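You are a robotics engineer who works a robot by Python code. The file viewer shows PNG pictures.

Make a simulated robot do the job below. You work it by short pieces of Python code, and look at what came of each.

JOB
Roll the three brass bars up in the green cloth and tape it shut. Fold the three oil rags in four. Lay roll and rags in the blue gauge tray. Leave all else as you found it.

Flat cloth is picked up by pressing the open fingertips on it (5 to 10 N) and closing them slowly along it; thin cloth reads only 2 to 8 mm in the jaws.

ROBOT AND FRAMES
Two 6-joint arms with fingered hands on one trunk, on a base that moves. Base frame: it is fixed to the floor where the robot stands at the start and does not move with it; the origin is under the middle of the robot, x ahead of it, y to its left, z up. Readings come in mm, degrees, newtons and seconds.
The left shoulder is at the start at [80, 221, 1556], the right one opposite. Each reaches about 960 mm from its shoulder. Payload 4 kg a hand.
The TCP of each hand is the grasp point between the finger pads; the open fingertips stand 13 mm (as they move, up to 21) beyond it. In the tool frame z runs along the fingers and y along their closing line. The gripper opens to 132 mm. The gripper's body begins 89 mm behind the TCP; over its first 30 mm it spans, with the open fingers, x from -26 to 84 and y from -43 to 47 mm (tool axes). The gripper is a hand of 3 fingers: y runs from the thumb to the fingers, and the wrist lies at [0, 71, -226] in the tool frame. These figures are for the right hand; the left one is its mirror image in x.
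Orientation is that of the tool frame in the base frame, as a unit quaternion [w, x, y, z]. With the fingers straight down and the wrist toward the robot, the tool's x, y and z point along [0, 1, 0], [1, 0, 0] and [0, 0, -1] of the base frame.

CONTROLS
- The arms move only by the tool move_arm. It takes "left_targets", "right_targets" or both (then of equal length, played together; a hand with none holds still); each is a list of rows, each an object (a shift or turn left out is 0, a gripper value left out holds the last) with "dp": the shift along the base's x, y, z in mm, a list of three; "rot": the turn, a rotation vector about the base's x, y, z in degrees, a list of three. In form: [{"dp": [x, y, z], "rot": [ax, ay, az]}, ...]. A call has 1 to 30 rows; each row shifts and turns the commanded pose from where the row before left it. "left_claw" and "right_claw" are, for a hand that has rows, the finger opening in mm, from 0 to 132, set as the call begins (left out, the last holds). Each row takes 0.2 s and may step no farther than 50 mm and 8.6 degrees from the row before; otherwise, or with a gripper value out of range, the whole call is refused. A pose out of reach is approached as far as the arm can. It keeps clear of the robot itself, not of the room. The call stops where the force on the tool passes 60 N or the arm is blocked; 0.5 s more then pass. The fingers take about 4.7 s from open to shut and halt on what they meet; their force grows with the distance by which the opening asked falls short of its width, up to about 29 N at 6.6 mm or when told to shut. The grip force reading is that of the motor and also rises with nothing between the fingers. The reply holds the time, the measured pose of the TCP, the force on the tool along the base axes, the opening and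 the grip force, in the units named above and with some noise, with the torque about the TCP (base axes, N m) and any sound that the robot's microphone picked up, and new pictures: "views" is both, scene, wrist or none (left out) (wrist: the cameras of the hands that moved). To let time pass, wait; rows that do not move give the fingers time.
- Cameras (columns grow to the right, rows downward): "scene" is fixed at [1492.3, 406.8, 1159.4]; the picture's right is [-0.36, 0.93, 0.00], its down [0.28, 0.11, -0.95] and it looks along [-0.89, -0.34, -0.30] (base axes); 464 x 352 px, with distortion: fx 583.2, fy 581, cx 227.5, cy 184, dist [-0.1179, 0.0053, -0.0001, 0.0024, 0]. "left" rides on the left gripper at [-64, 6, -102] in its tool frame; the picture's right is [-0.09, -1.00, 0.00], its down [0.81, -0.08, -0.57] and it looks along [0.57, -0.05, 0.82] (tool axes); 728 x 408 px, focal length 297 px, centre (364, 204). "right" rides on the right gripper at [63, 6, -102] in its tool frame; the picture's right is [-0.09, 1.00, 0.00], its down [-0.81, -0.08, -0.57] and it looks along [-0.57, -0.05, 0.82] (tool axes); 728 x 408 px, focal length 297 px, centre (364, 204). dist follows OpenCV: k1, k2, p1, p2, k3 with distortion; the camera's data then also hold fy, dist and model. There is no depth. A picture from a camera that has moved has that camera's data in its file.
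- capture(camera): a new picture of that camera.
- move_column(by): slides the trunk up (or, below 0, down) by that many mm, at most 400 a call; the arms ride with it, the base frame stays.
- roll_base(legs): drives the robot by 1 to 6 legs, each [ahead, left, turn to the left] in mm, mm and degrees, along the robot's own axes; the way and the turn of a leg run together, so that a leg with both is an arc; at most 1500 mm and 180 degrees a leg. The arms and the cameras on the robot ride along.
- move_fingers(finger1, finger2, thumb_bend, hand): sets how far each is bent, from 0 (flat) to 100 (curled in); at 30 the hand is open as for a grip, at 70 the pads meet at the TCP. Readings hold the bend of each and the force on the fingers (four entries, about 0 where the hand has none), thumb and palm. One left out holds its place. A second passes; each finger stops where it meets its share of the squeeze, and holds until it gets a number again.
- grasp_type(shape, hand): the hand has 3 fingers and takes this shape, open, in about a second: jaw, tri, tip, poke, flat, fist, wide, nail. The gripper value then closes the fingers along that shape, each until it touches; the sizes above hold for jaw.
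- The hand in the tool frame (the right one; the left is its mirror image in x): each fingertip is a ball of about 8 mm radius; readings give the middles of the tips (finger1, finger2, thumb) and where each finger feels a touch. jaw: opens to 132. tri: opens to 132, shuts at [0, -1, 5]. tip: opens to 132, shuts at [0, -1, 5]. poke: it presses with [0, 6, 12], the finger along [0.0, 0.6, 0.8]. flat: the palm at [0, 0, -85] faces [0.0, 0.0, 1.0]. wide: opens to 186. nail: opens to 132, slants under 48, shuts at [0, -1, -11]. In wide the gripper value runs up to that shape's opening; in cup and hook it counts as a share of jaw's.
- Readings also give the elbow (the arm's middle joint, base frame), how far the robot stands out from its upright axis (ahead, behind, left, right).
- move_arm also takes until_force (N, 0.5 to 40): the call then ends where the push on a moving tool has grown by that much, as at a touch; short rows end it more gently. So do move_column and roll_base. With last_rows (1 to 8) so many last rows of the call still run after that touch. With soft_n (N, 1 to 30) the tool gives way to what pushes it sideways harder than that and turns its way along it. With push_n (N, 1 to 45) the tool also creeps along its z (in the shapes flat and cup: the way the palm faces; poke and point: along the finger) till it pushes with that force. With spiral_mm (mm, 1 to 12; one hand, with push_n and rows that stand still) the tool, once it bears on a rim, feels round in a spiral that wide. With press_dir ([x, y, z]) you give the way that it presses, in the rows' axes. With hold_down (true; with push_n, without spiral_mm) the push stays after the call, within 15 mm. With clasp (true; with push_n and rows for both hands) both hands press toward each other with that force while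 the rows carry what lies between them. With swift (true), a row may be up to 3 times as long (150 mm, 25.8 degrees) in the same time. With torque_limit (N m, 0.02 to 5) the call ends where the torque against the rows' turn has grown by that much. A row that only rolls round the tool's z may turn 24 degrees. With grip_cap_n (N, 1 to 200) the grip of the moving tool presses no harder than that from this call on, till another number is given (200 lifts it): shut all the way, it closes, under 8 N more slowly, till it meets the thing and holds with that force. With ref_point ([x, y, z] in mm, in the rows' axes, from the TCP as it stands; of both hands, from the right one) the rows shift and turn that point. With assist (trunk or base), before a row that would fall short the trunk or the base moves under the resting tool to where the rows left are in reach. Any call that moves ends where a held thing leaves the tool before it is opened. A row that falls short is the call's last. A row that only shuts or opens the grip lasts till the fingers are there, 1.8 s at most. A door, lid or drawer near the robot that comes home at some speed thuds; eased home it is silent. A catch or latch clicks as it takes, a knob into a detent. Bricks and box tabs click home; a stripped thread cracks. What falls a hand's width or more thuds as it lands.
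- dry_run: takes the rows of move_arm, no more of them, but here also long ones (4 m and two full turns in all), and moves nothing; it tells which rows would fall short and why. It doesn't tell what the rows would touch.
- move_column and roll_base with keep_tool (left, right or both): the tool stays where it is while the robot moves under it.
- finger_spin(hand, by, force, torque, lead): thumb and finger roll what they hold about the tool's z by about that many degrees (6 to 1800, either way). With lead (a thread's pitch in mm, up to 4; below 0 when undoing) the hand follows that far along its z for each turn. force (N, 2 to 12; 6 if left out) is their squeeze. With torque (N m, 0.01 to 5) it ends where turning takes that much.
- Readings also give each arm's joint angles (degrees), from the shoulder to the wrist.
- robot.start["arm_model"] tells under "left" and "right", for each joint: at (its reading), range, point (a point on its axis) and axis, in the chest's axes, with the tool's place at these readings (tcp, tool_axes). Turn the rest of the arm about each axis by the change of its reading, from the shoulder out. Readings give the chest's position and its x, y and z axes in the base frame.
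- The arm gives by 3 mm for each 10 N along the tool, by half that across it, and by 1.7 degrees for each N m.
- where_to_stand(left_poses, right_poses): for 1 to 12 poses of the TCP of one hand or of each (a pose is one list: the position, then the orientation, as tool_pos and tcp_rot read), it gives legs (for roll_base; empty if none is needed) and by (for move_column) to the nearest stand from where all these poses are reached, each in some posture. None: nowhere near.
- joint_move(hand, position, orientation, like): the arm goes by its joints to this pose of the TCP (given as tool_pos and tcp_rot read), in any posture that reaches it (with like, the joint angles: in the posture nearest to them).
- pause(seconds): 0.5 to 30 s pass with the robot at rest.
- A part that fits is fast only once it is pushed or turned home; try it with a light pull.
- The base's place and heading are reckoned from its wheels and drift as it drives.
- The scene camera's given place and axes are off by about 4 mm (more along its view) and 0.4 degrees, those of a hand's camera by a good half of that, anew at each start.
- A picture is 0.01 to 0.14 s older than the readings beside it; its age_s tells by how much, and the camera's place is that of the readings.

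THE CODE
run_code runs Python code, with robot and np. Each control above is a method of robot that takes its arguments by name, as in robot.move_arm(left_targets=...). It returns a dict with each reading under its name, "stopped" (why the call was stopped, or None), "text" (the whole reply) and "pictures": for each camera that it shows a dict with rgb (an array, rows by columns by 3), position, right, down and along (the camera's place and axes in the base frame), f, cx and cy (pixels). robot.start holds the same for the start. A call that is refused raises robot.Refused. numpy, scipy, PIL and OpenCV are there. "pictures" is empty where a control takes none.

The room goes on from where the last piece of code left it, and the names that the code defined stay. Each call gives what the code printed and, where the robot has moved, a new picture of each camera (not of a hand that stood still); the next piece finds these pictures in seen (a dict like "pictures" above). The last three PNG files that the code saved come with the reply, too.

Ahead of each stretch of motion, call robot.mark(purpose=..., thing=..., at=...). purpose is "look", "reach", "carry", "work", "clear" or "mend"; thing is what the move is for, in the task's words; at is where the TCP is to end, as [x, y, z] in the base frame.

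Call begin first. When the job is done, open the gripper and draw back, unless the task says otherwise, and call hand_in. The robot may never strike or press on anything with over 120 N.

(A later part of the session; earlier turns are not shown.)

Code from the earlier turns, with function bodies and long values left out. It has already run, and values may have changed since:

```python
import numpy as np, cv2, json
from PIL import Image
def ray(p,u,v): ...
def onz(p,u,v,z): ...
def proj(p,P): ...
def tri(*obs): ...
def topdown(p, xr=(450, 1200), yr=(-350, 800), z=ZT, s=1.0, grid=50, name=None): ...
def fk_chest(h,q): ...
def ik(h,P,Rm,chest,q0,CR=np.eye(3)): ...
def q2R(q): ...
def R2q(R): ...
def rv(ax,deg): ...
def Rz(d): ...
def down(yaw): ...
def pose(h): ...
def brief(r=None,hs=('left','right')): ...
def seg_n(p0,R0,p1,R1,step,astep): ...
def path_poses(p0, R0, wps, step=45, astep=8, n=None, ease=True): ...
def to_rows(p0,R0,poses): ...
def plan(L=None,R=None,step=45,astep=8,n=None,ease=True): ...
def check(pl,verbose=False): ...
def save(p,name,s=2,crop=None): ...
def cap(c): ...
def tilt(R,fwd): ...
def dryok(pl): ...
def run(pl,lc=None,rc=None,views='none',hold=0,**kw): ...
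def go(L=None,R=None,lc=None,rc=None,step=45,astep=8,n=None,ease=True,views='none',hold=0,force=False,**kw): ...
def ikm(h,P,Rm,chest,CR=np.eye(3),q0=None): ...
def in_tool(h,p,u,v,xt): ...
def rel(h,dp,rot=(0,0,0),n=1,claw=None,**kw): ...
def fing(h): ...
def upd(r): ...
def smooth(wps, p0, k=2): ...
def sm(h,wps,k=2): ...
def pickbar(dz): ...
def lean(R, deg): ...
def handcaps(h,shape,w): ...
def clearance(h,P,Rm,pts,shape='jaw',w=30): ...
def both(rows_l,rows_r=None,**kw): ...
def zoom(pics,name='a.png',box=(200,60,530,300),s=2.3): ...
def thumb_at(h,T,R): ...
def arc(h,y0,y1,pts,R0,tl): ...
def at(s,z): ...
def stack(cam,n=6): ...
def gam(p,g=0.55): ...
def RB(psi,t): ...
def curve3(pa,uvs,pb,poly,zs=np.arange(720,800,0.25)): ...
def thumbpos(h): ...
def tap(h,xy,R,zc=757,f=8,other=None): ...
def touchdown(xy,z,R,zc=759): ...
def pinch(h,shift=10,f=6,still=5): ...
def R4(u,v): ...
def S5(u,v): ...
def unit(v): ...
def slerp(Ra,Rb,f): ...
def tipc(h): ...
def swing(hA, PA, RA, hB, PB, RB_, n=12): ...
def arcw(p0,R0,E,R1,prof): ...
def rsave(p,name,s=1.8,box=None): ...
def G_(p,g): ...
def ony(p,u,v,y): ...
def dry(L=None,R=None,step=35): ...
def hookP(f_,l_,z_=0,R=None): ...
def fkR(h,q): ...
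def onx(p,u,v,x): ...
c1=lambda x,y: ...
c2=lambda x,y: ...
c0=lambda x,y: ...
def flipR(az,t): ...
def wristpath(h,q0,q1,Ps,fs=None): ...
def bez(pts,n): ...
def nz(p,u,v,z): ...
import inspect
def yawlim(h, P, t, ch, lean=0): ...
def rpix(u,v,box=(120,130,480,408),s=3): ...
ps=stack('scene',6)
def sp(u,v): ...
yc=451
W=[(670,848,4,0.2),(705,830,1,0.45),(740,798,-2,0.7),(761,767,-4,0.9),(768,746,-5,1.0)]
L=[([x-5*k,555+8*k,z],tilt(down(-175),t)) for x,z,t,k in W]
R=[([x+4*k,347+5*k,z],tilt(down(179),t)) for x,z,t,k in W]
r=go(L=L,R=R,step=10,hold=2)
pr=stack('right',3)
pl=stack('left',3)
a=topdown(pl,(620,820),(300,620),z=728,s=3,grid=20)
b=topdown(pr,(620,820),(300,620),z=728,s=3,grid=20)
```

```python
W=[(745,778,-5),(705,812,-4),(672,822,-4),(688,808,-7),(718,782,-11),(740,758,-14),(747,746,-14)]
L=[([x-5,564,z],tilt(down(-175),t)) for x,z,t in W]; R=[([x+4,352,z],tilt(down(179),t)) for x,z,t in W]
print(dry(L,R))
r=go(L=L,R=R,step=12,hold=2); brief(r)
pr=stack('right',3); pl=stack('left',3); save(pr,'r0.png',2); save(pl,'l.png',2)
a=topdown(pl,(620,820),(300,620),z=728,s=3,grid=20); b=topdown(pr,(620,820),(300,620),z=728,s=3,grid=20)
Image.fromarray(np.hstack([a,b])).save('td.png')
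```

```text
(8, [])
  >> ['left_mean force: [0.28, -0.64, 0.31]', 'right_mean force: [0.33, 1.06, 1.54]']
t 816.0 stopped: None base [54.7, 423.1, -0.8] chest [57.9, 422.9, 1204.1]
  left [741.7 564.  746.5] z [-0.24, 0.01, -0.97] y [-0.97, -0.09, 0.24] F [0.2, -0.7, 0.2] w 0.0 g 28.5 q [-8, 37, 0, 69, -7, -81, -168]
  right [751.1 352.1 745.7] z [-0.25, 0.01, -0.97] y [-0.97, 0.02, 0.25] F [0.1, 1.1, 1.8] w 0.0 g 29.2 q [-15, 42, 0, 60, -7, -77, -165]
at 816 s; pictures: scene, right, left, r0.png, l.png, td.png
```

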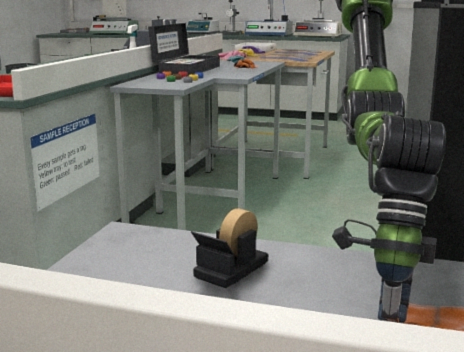

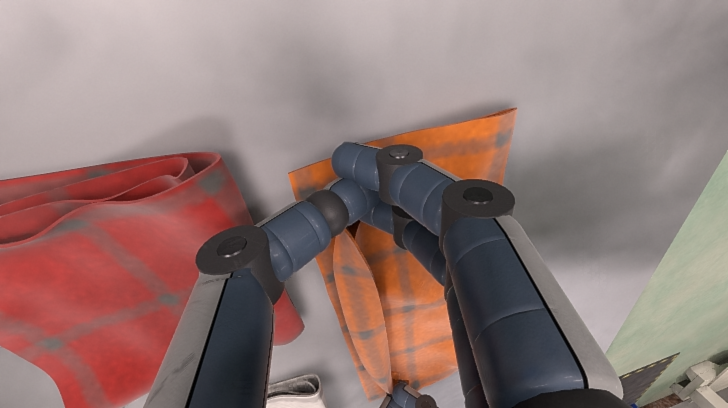

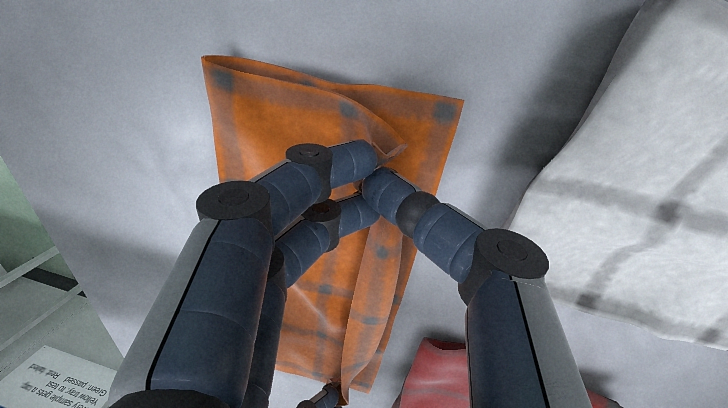

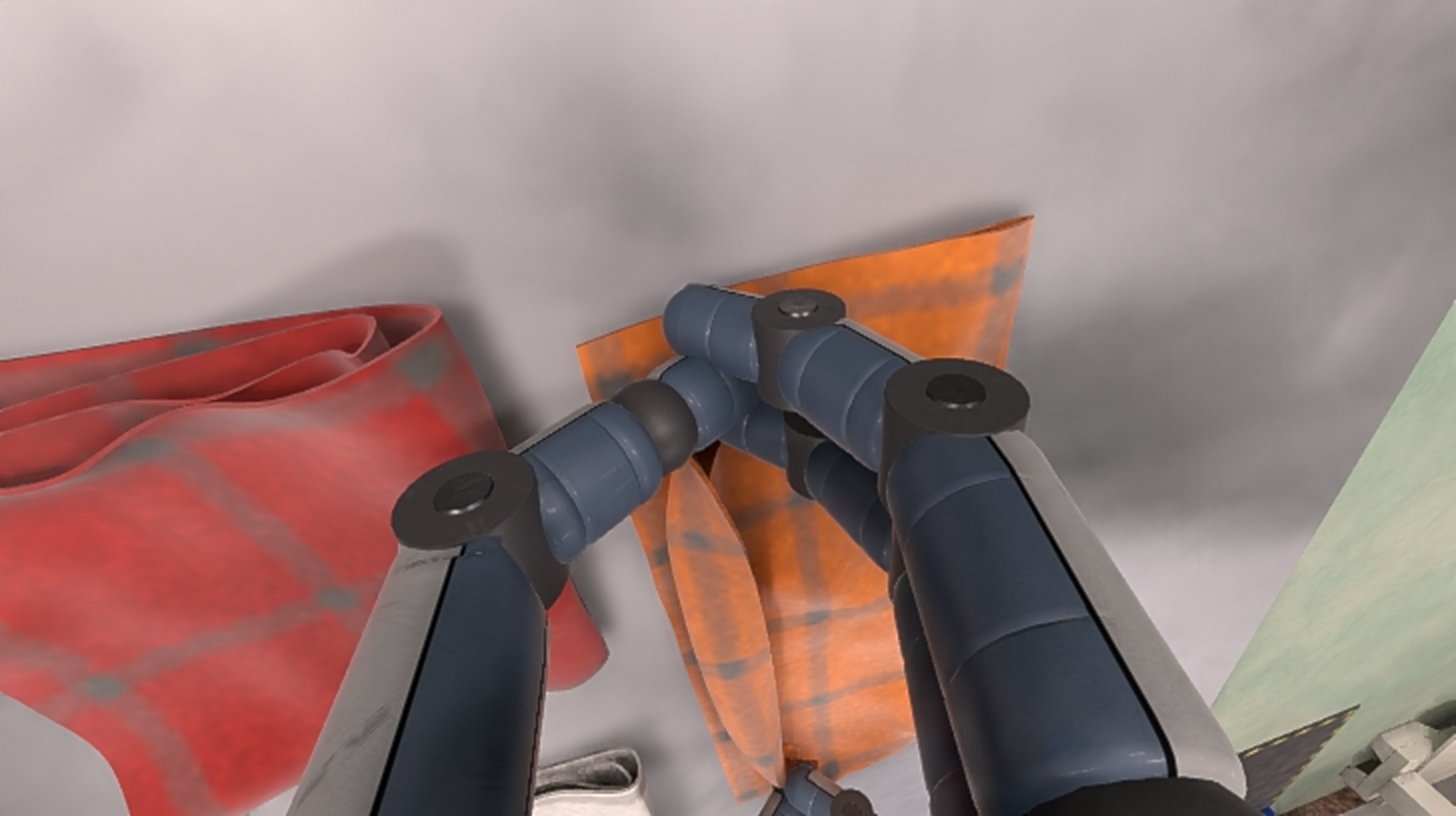

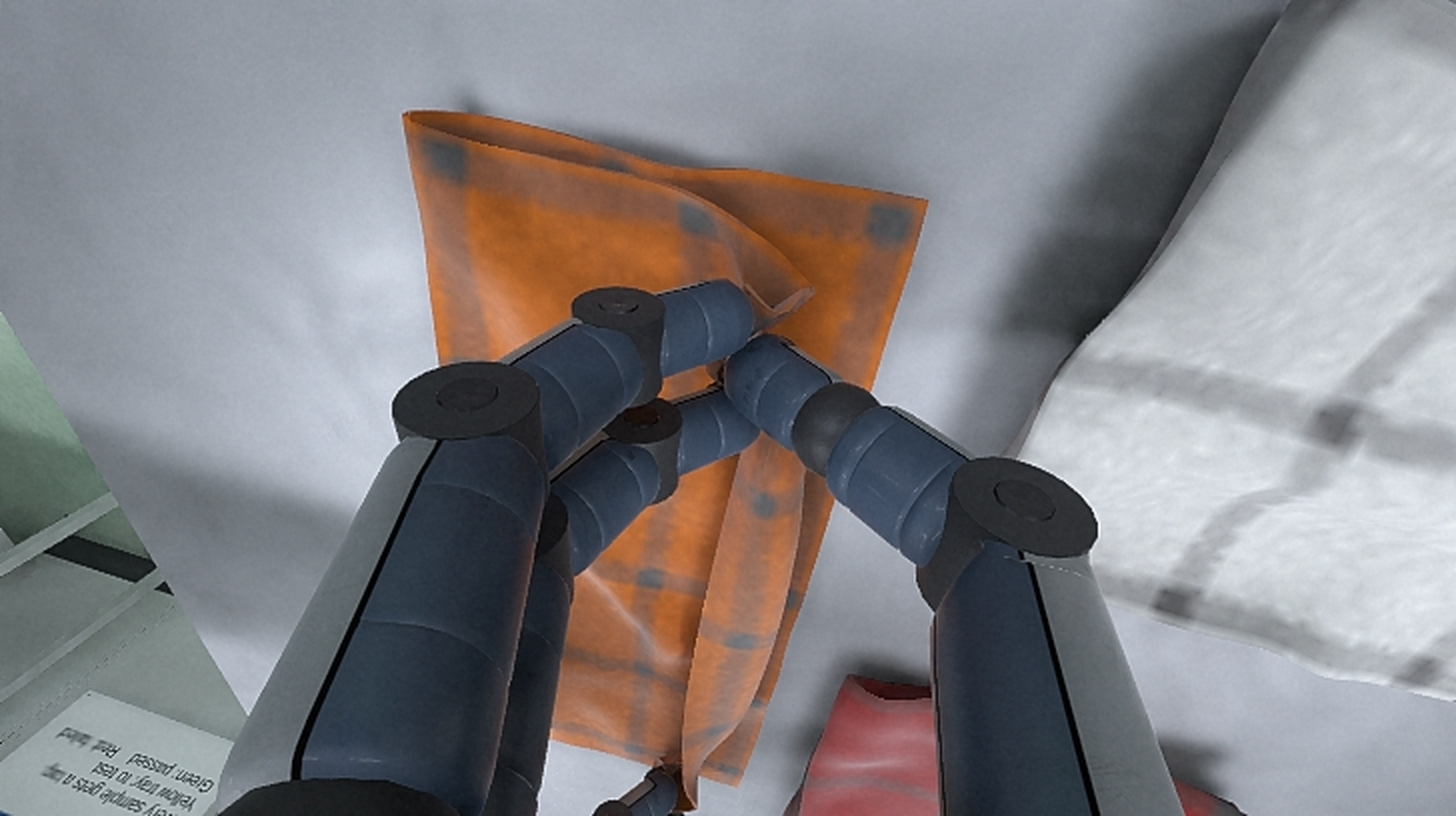

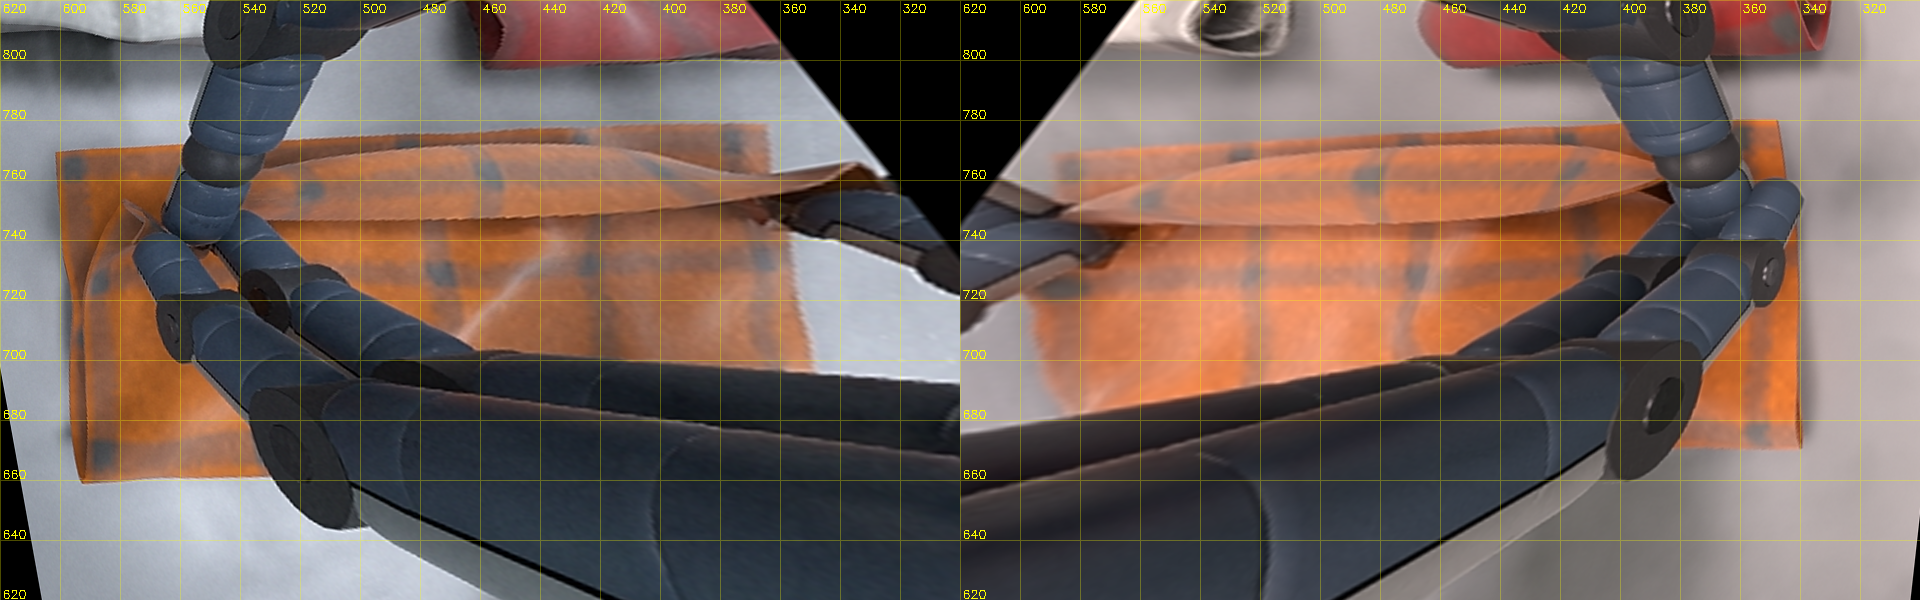

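```python
robot.mark(purpose='mend',thing='orange oil rag',at=[618,564,840])
W=[(745,785,-12),(700,838,-10),(650,856,-8),(620,842,-8)]
L=[([x-5,566,z],tilt(down(-175),t)) for x,z,t in W]; R=[([x+4,352,z],tilt(down(179),t)) for x,z,t in W]
print(dry(L,R))
r=go(L=L,R=R,step=13,hold=2); brief(r)
pr=stack('right',3); pl=stack('left',3); save(pr,'r0.png',2); save(pl,'l.png',2)
a=topdown(pl,(600,820),(300,620),z=723,s=3,grid=20); b=topdown(pr,(600,820),(300,620),z=723,s=3,grid=20)
Image.fromarray(np.hstack([a,b])).save('td.png')
```

```text
(7, [])
  >> ['left_mean force: [0.36, -0.51, -0.33]', 'right_mean force: [0.3, 0.94, 1.44]']
t 820.2 stopped: None base [54.7, 423.1, -0.8] chest [56.8, 422.9, 1204.2]
  left [614.8 565.8 842.5] z [-0.15, -0.0, -0.99] y [-0.99, -0.08, 0.14] F [0.2, -0.6, -0.1] w 0.0 g 28.5 q [-10, 22, 0, 112, -9, -103, -169]
  right [623.3 352.1 841.8] z [-0.14, -0.0, -0.99] y [-0.99, 0.02, 0.14] F [0.5, 1.3, 1.5] w 0.0 g 28.8 q [-19, 25, 0, 106, -11, -100, -165]
at 820 s; pictures: scene, right, left, r0.png, l.png, td.png
```

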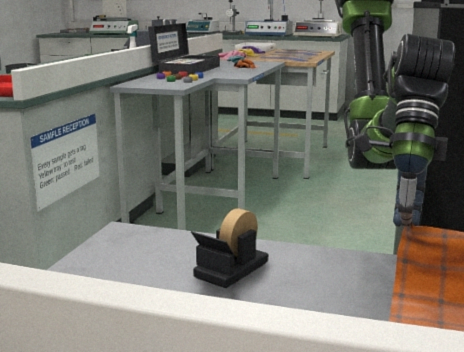

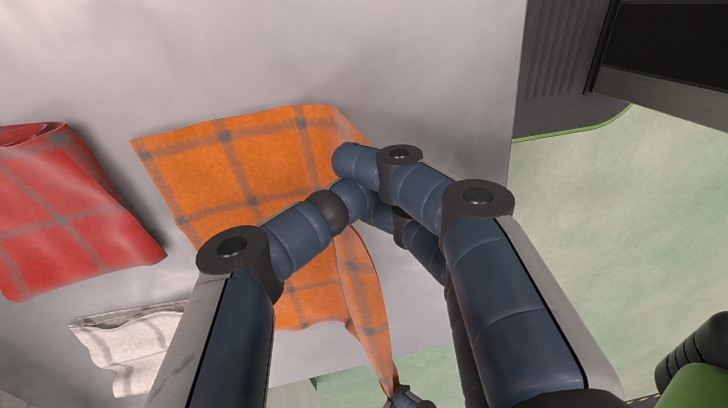

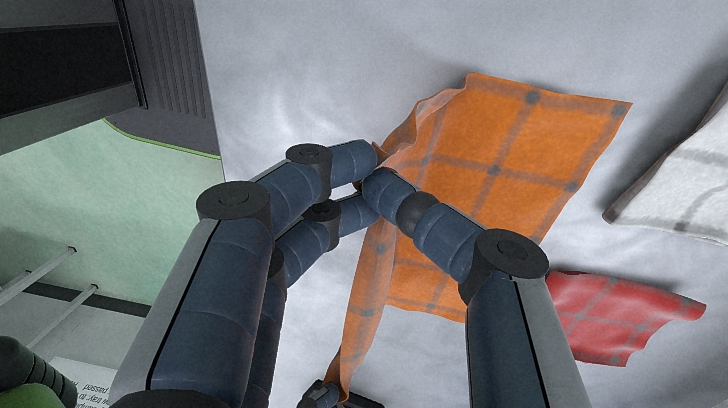

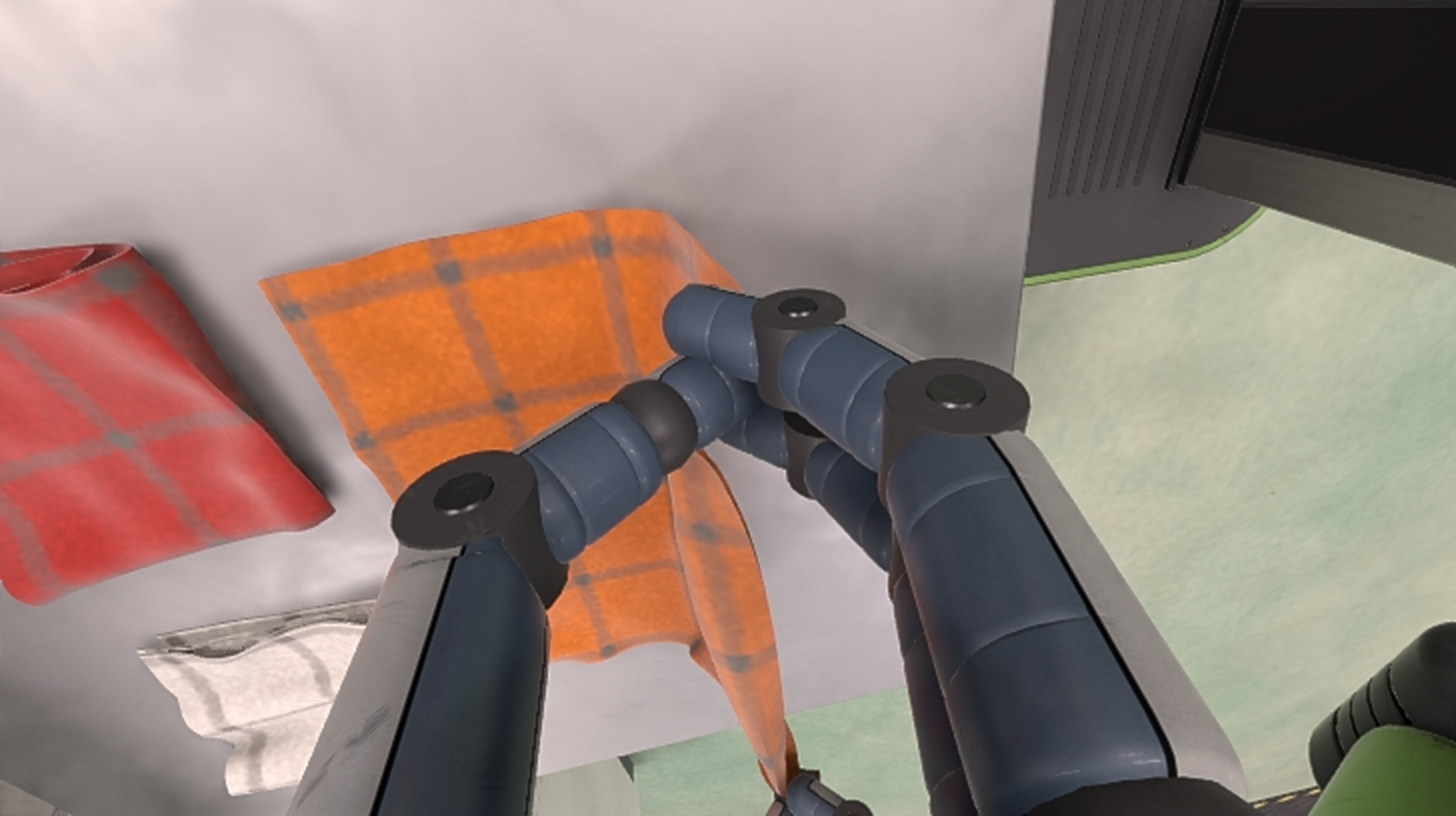

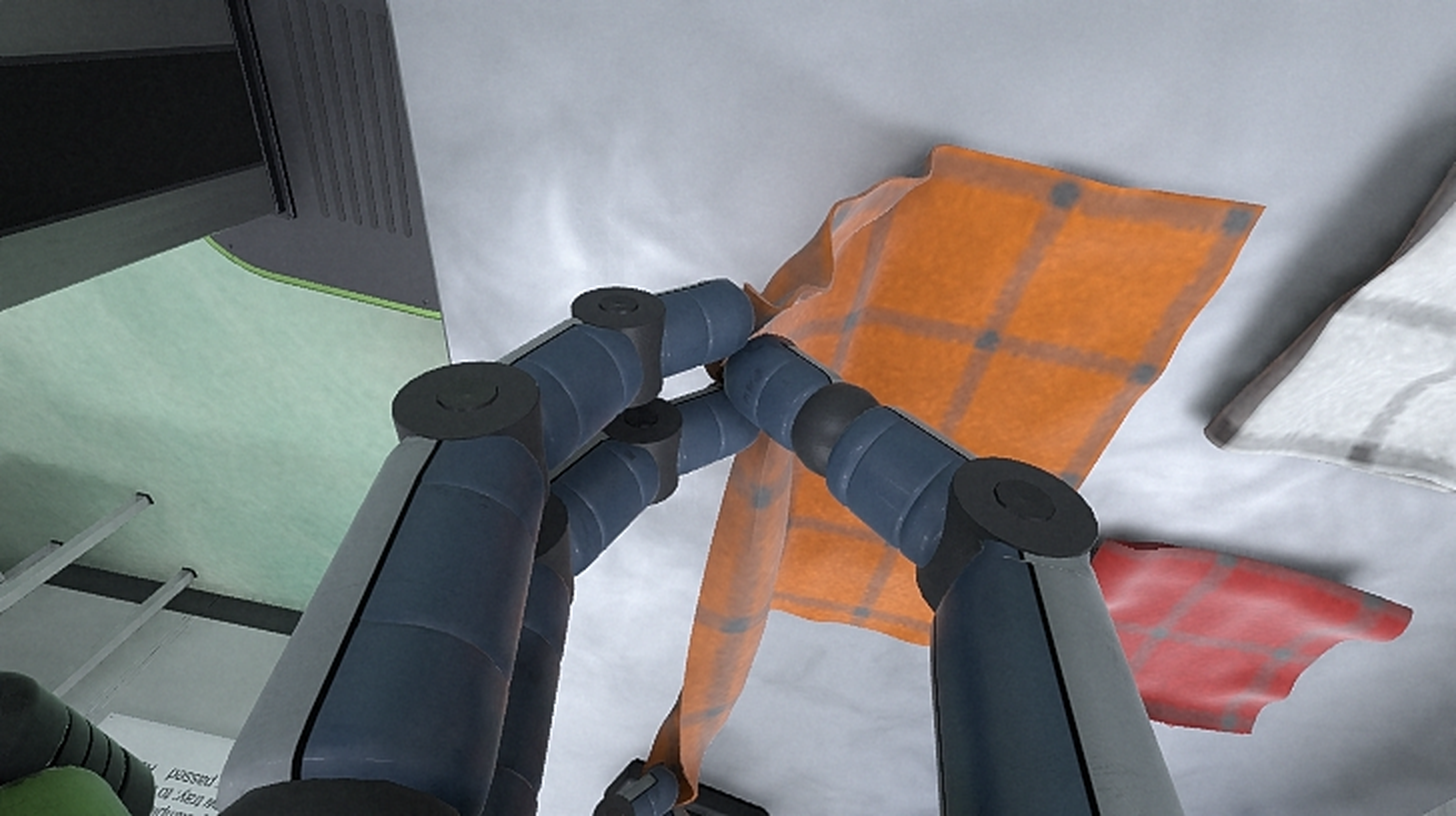

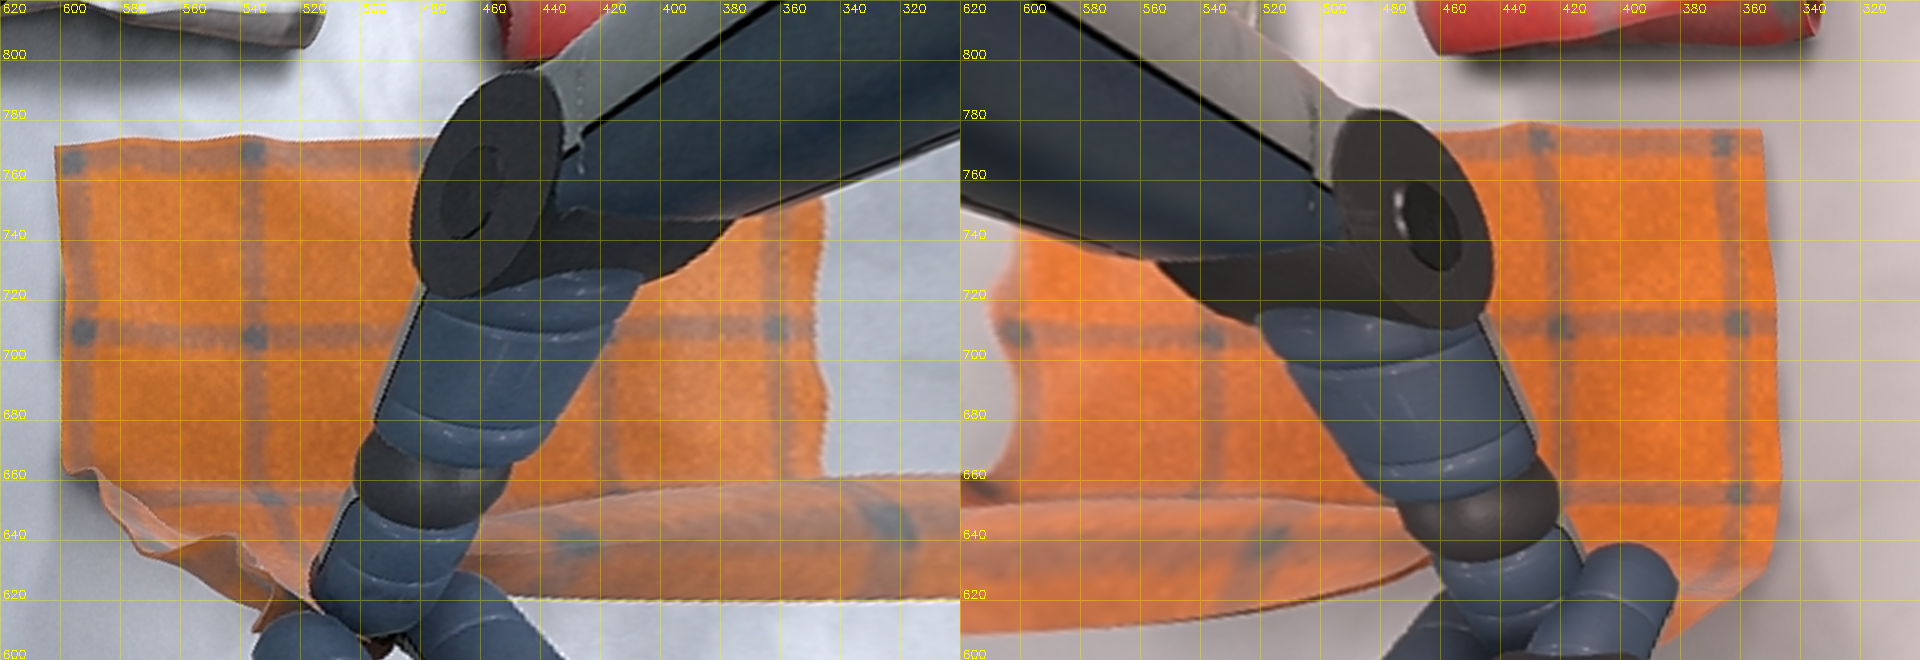

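```python
robot.mark(purpose='mend',thing='orange oil rag',at=[760,562,853])
W=[(660,900,-3),(690,955,3),(672,988,8),(628,986,10)]
L=[([x,562,z],tilt(down(-175),t)) for x,z,t in W]; R=[([x,351,z],tilt(down(179),t)) for x,z,t in W]
print(dry(L,R))
r=go(L=L,R=R,step=14,hold=4); brief(r)
W=[(634,968,9),(674,930,7),(717,890,5),(760,853,4)]
L=[([x,562,z],tilt(down(-175),t)) for x,z,t in W]; R=[([x,351,z],tilt(down(179),t)) for x,z,t in W]
r=go(L=L,R=R,step=11,hold=2); brief(r)
pr=stack('right',3); pl=stack('left',3); save(pr,'r0.png',2); save(pl,'l.png',2)
a=topdown(pl,(600,820),(300,620),z=723,s=3,grid=20); b=topdown(pr,(600,820),(300,620),z=723,s=3,grid=20)
Image.fromarray(np.hstack([a,b])).save('td.png')
```

```text
(8, [])
  >> ['left_mean force: [0.58, 0.72, -0.58]', 'right_mean force: [0.4, -0.07, 0.36]']
t 824.8 stopped: None base [54.7, 423.1, -0.8] chest [56.9, 422.9, 1204.2]
  left [628.1 561.8 985.4] z [0.18, -0.0, -0.98] y [-0.98, -0.09, -0.18] F [0.3, 0.7, -0.7] w 0.0 g 29.2 q [-12, 30, 0, 127, -14, -107, -172]
  right [628.6 351.3 986.1] z [0.17, 0.0, -0.98] y [-0.98, 0.02, -0.17] F [0.5, -0.1, 0.4] w 0.0 g 29.0 q [-22, 32, 0, 122, -17, -106, -170]
  >> ['left_mean force: [0.33, 0.47, -0.31]', 'right_mean force: [-0.21, 0.21, 0.5]']
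t 829.4 stopped: None base [54.7, 423.1, -0.8] chest [57.6, 422.9, 1204.2]
  left [760.1 562.1 852.5] z [0.07, 0.0, -1.0] y [-0.99, -0.09, -0.07] F [0.2, 0.5, -0.2] w 0.0 g 28.9 q [-9, 33, 0, 91, -10, -81, -168]
  right [759.7 351.  852.9] z [0.07, 0.01, -1.0] y [-1.0, 0.02, -0.07] F [-0.5, 0.1, 0.5] w 0.0 g 28.9 q [-16, 36, 0, 87, -11, -80, -166]
at 829 s; pictures: scene, right, left, r0.png, l.png, td.png
```

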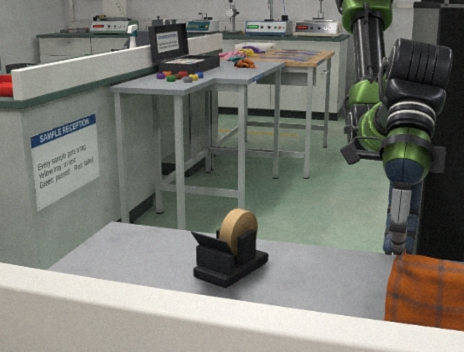

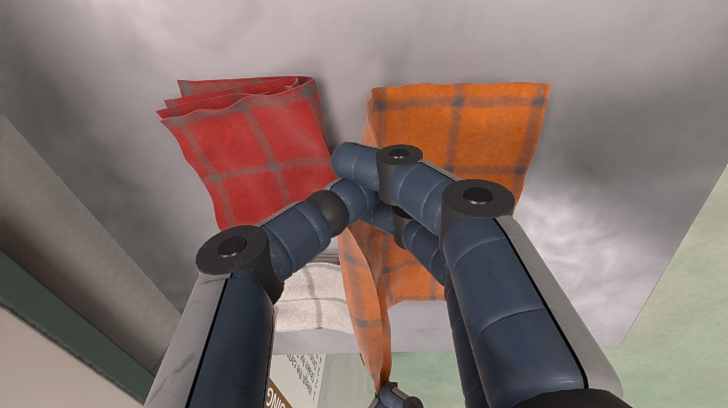

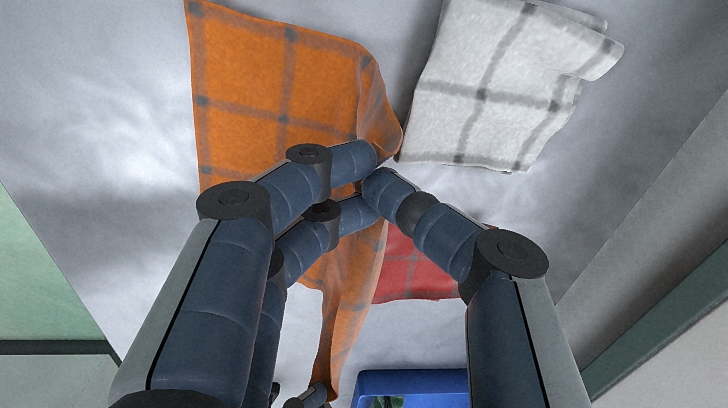

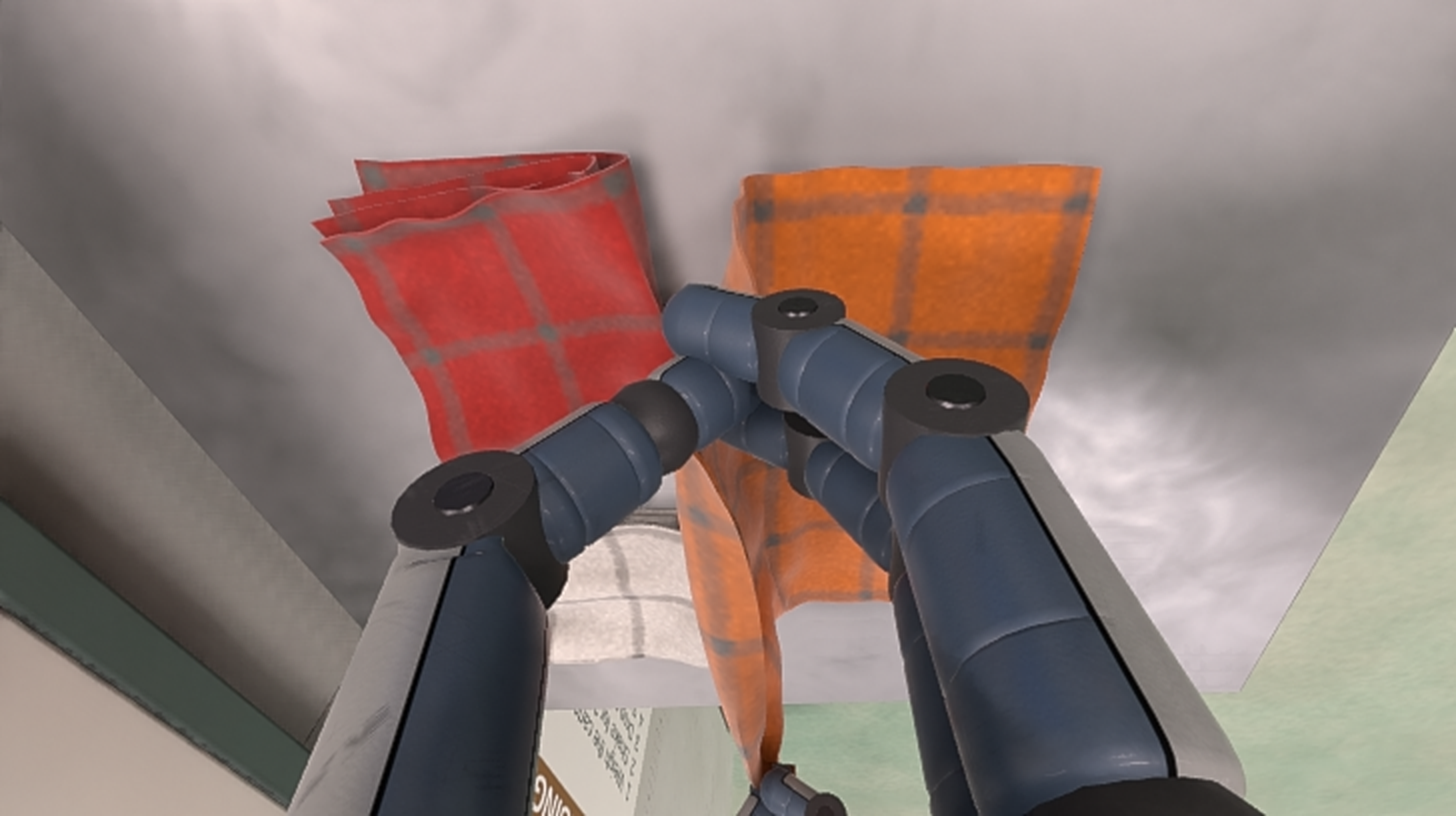

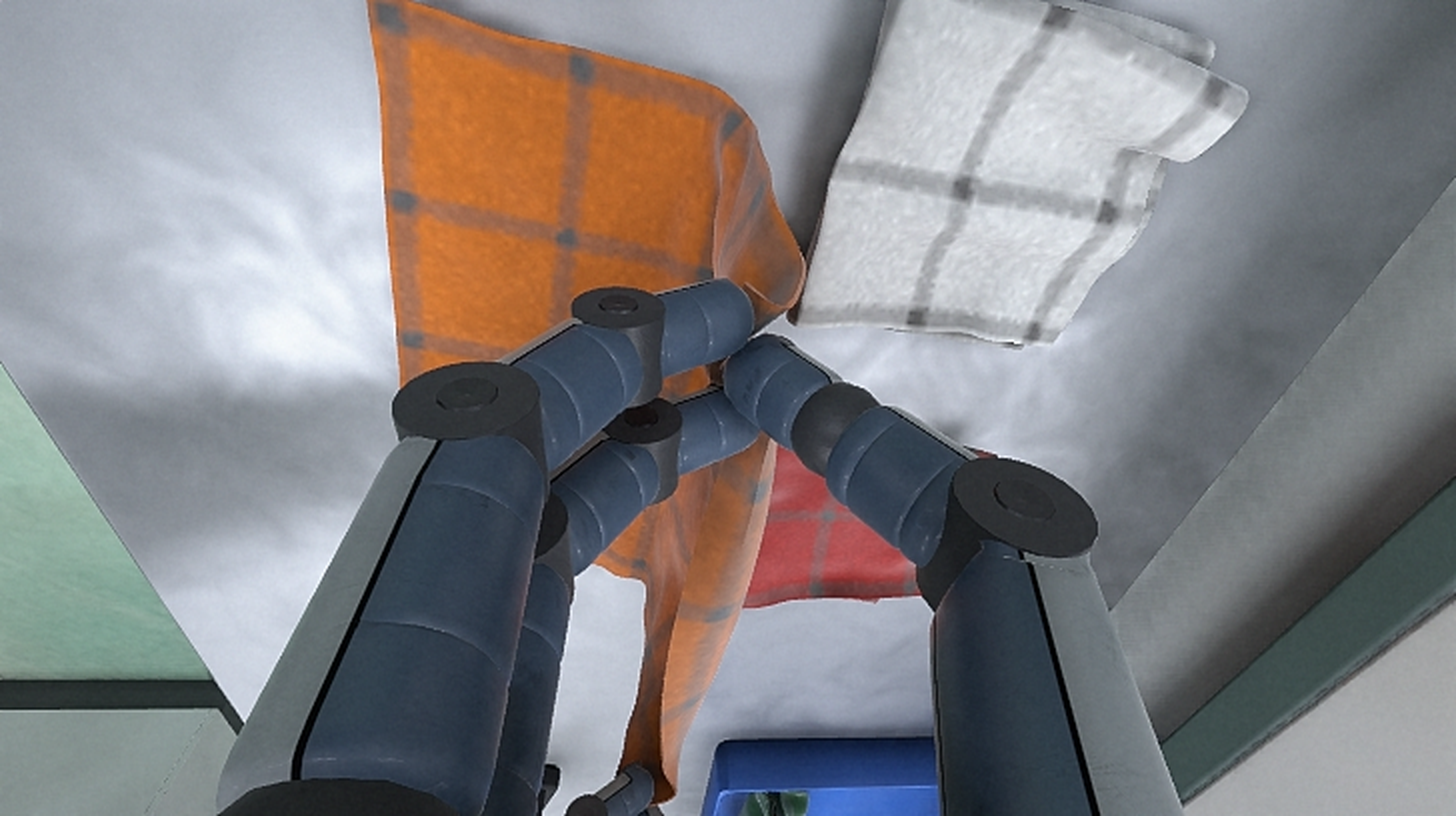

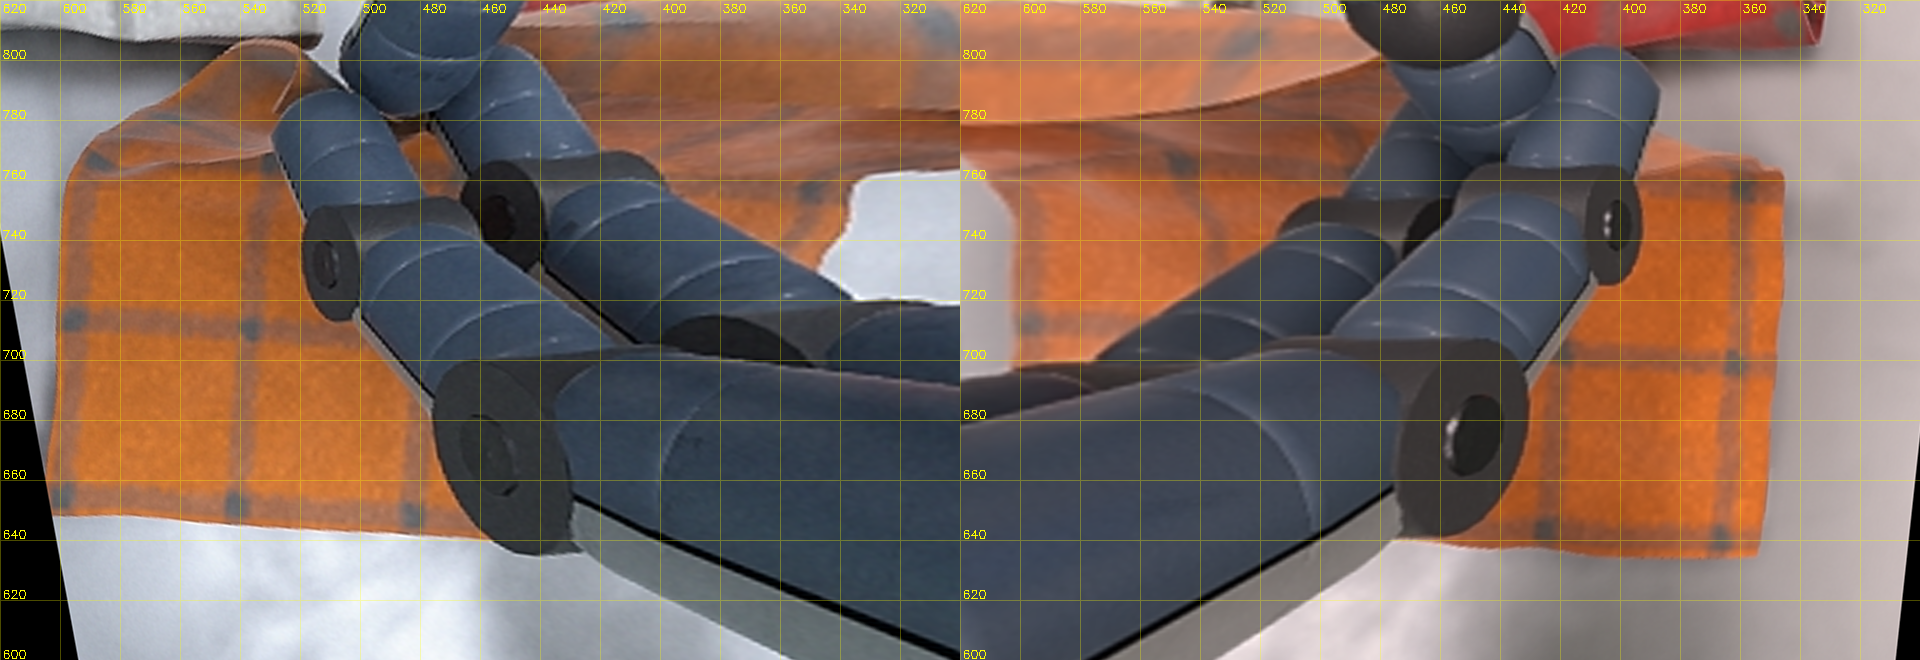

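```python
robot.mark(purpose='work',thing='orange oil rag',at=[658,569,745])
W=[(738,842,5,0.15),(706,821,7,0.4),(677,793,9,0.7),(657,765,11,0.9),(651,745,12,1.0)]
L=[([x+7*k,562+7*k,z],tilt(down(-176),t)) for x,z,t,k in W]; R=[([x-6*k,351+5*k,z],tilt(down(178),t)) for x,z,t,k in W]
print(dry(L,R))
r=go(L=L,R=R,step=10,hold=2); brief(r)
pr=stack('right',3); pl=stack('left',3); save(pr,'r0.png',2); save(pl,'l.png',2)
a=topdown(pl,(600,820),(300,620),z=728,s=3,grid=20); b=topdown(pr,(600,820),(300,620),z=728,s=3,grid=20)
Image.fromarray(np.hstack([a,b])).save('td.png')
```

```text
(6, [])
  >> ['left_mean force: [0.47, 0.31, -0.26]', 'right_mean force: [0.28, -0.43, 0.07]']
t 833.4 stopped: None base [54.7, 423.1, -0.8] chest [56.0, 422.9, 1204.2]
  left [657.4 569.4 746.1] z [0.21, -0.0, -0.98] y [-0.98, -0.07, -0.2] F [0.4, 0.4, -0.4] w 0.0 g 29.5 q [-10, 8, 0, 108, -12, -65, -165]
  right [644.5 355.5 745. ] z [0.21, -0.0, -0.98] y [-0.98, 0.03, -0.21] F [0.3, -0.3, 0.3] w 0.0 g 29.2 q [-22, 10, 0, 106, -20, -67, -157]
at 833 s; pictures: scene, right, left, r0.png, l.png, td.png
```

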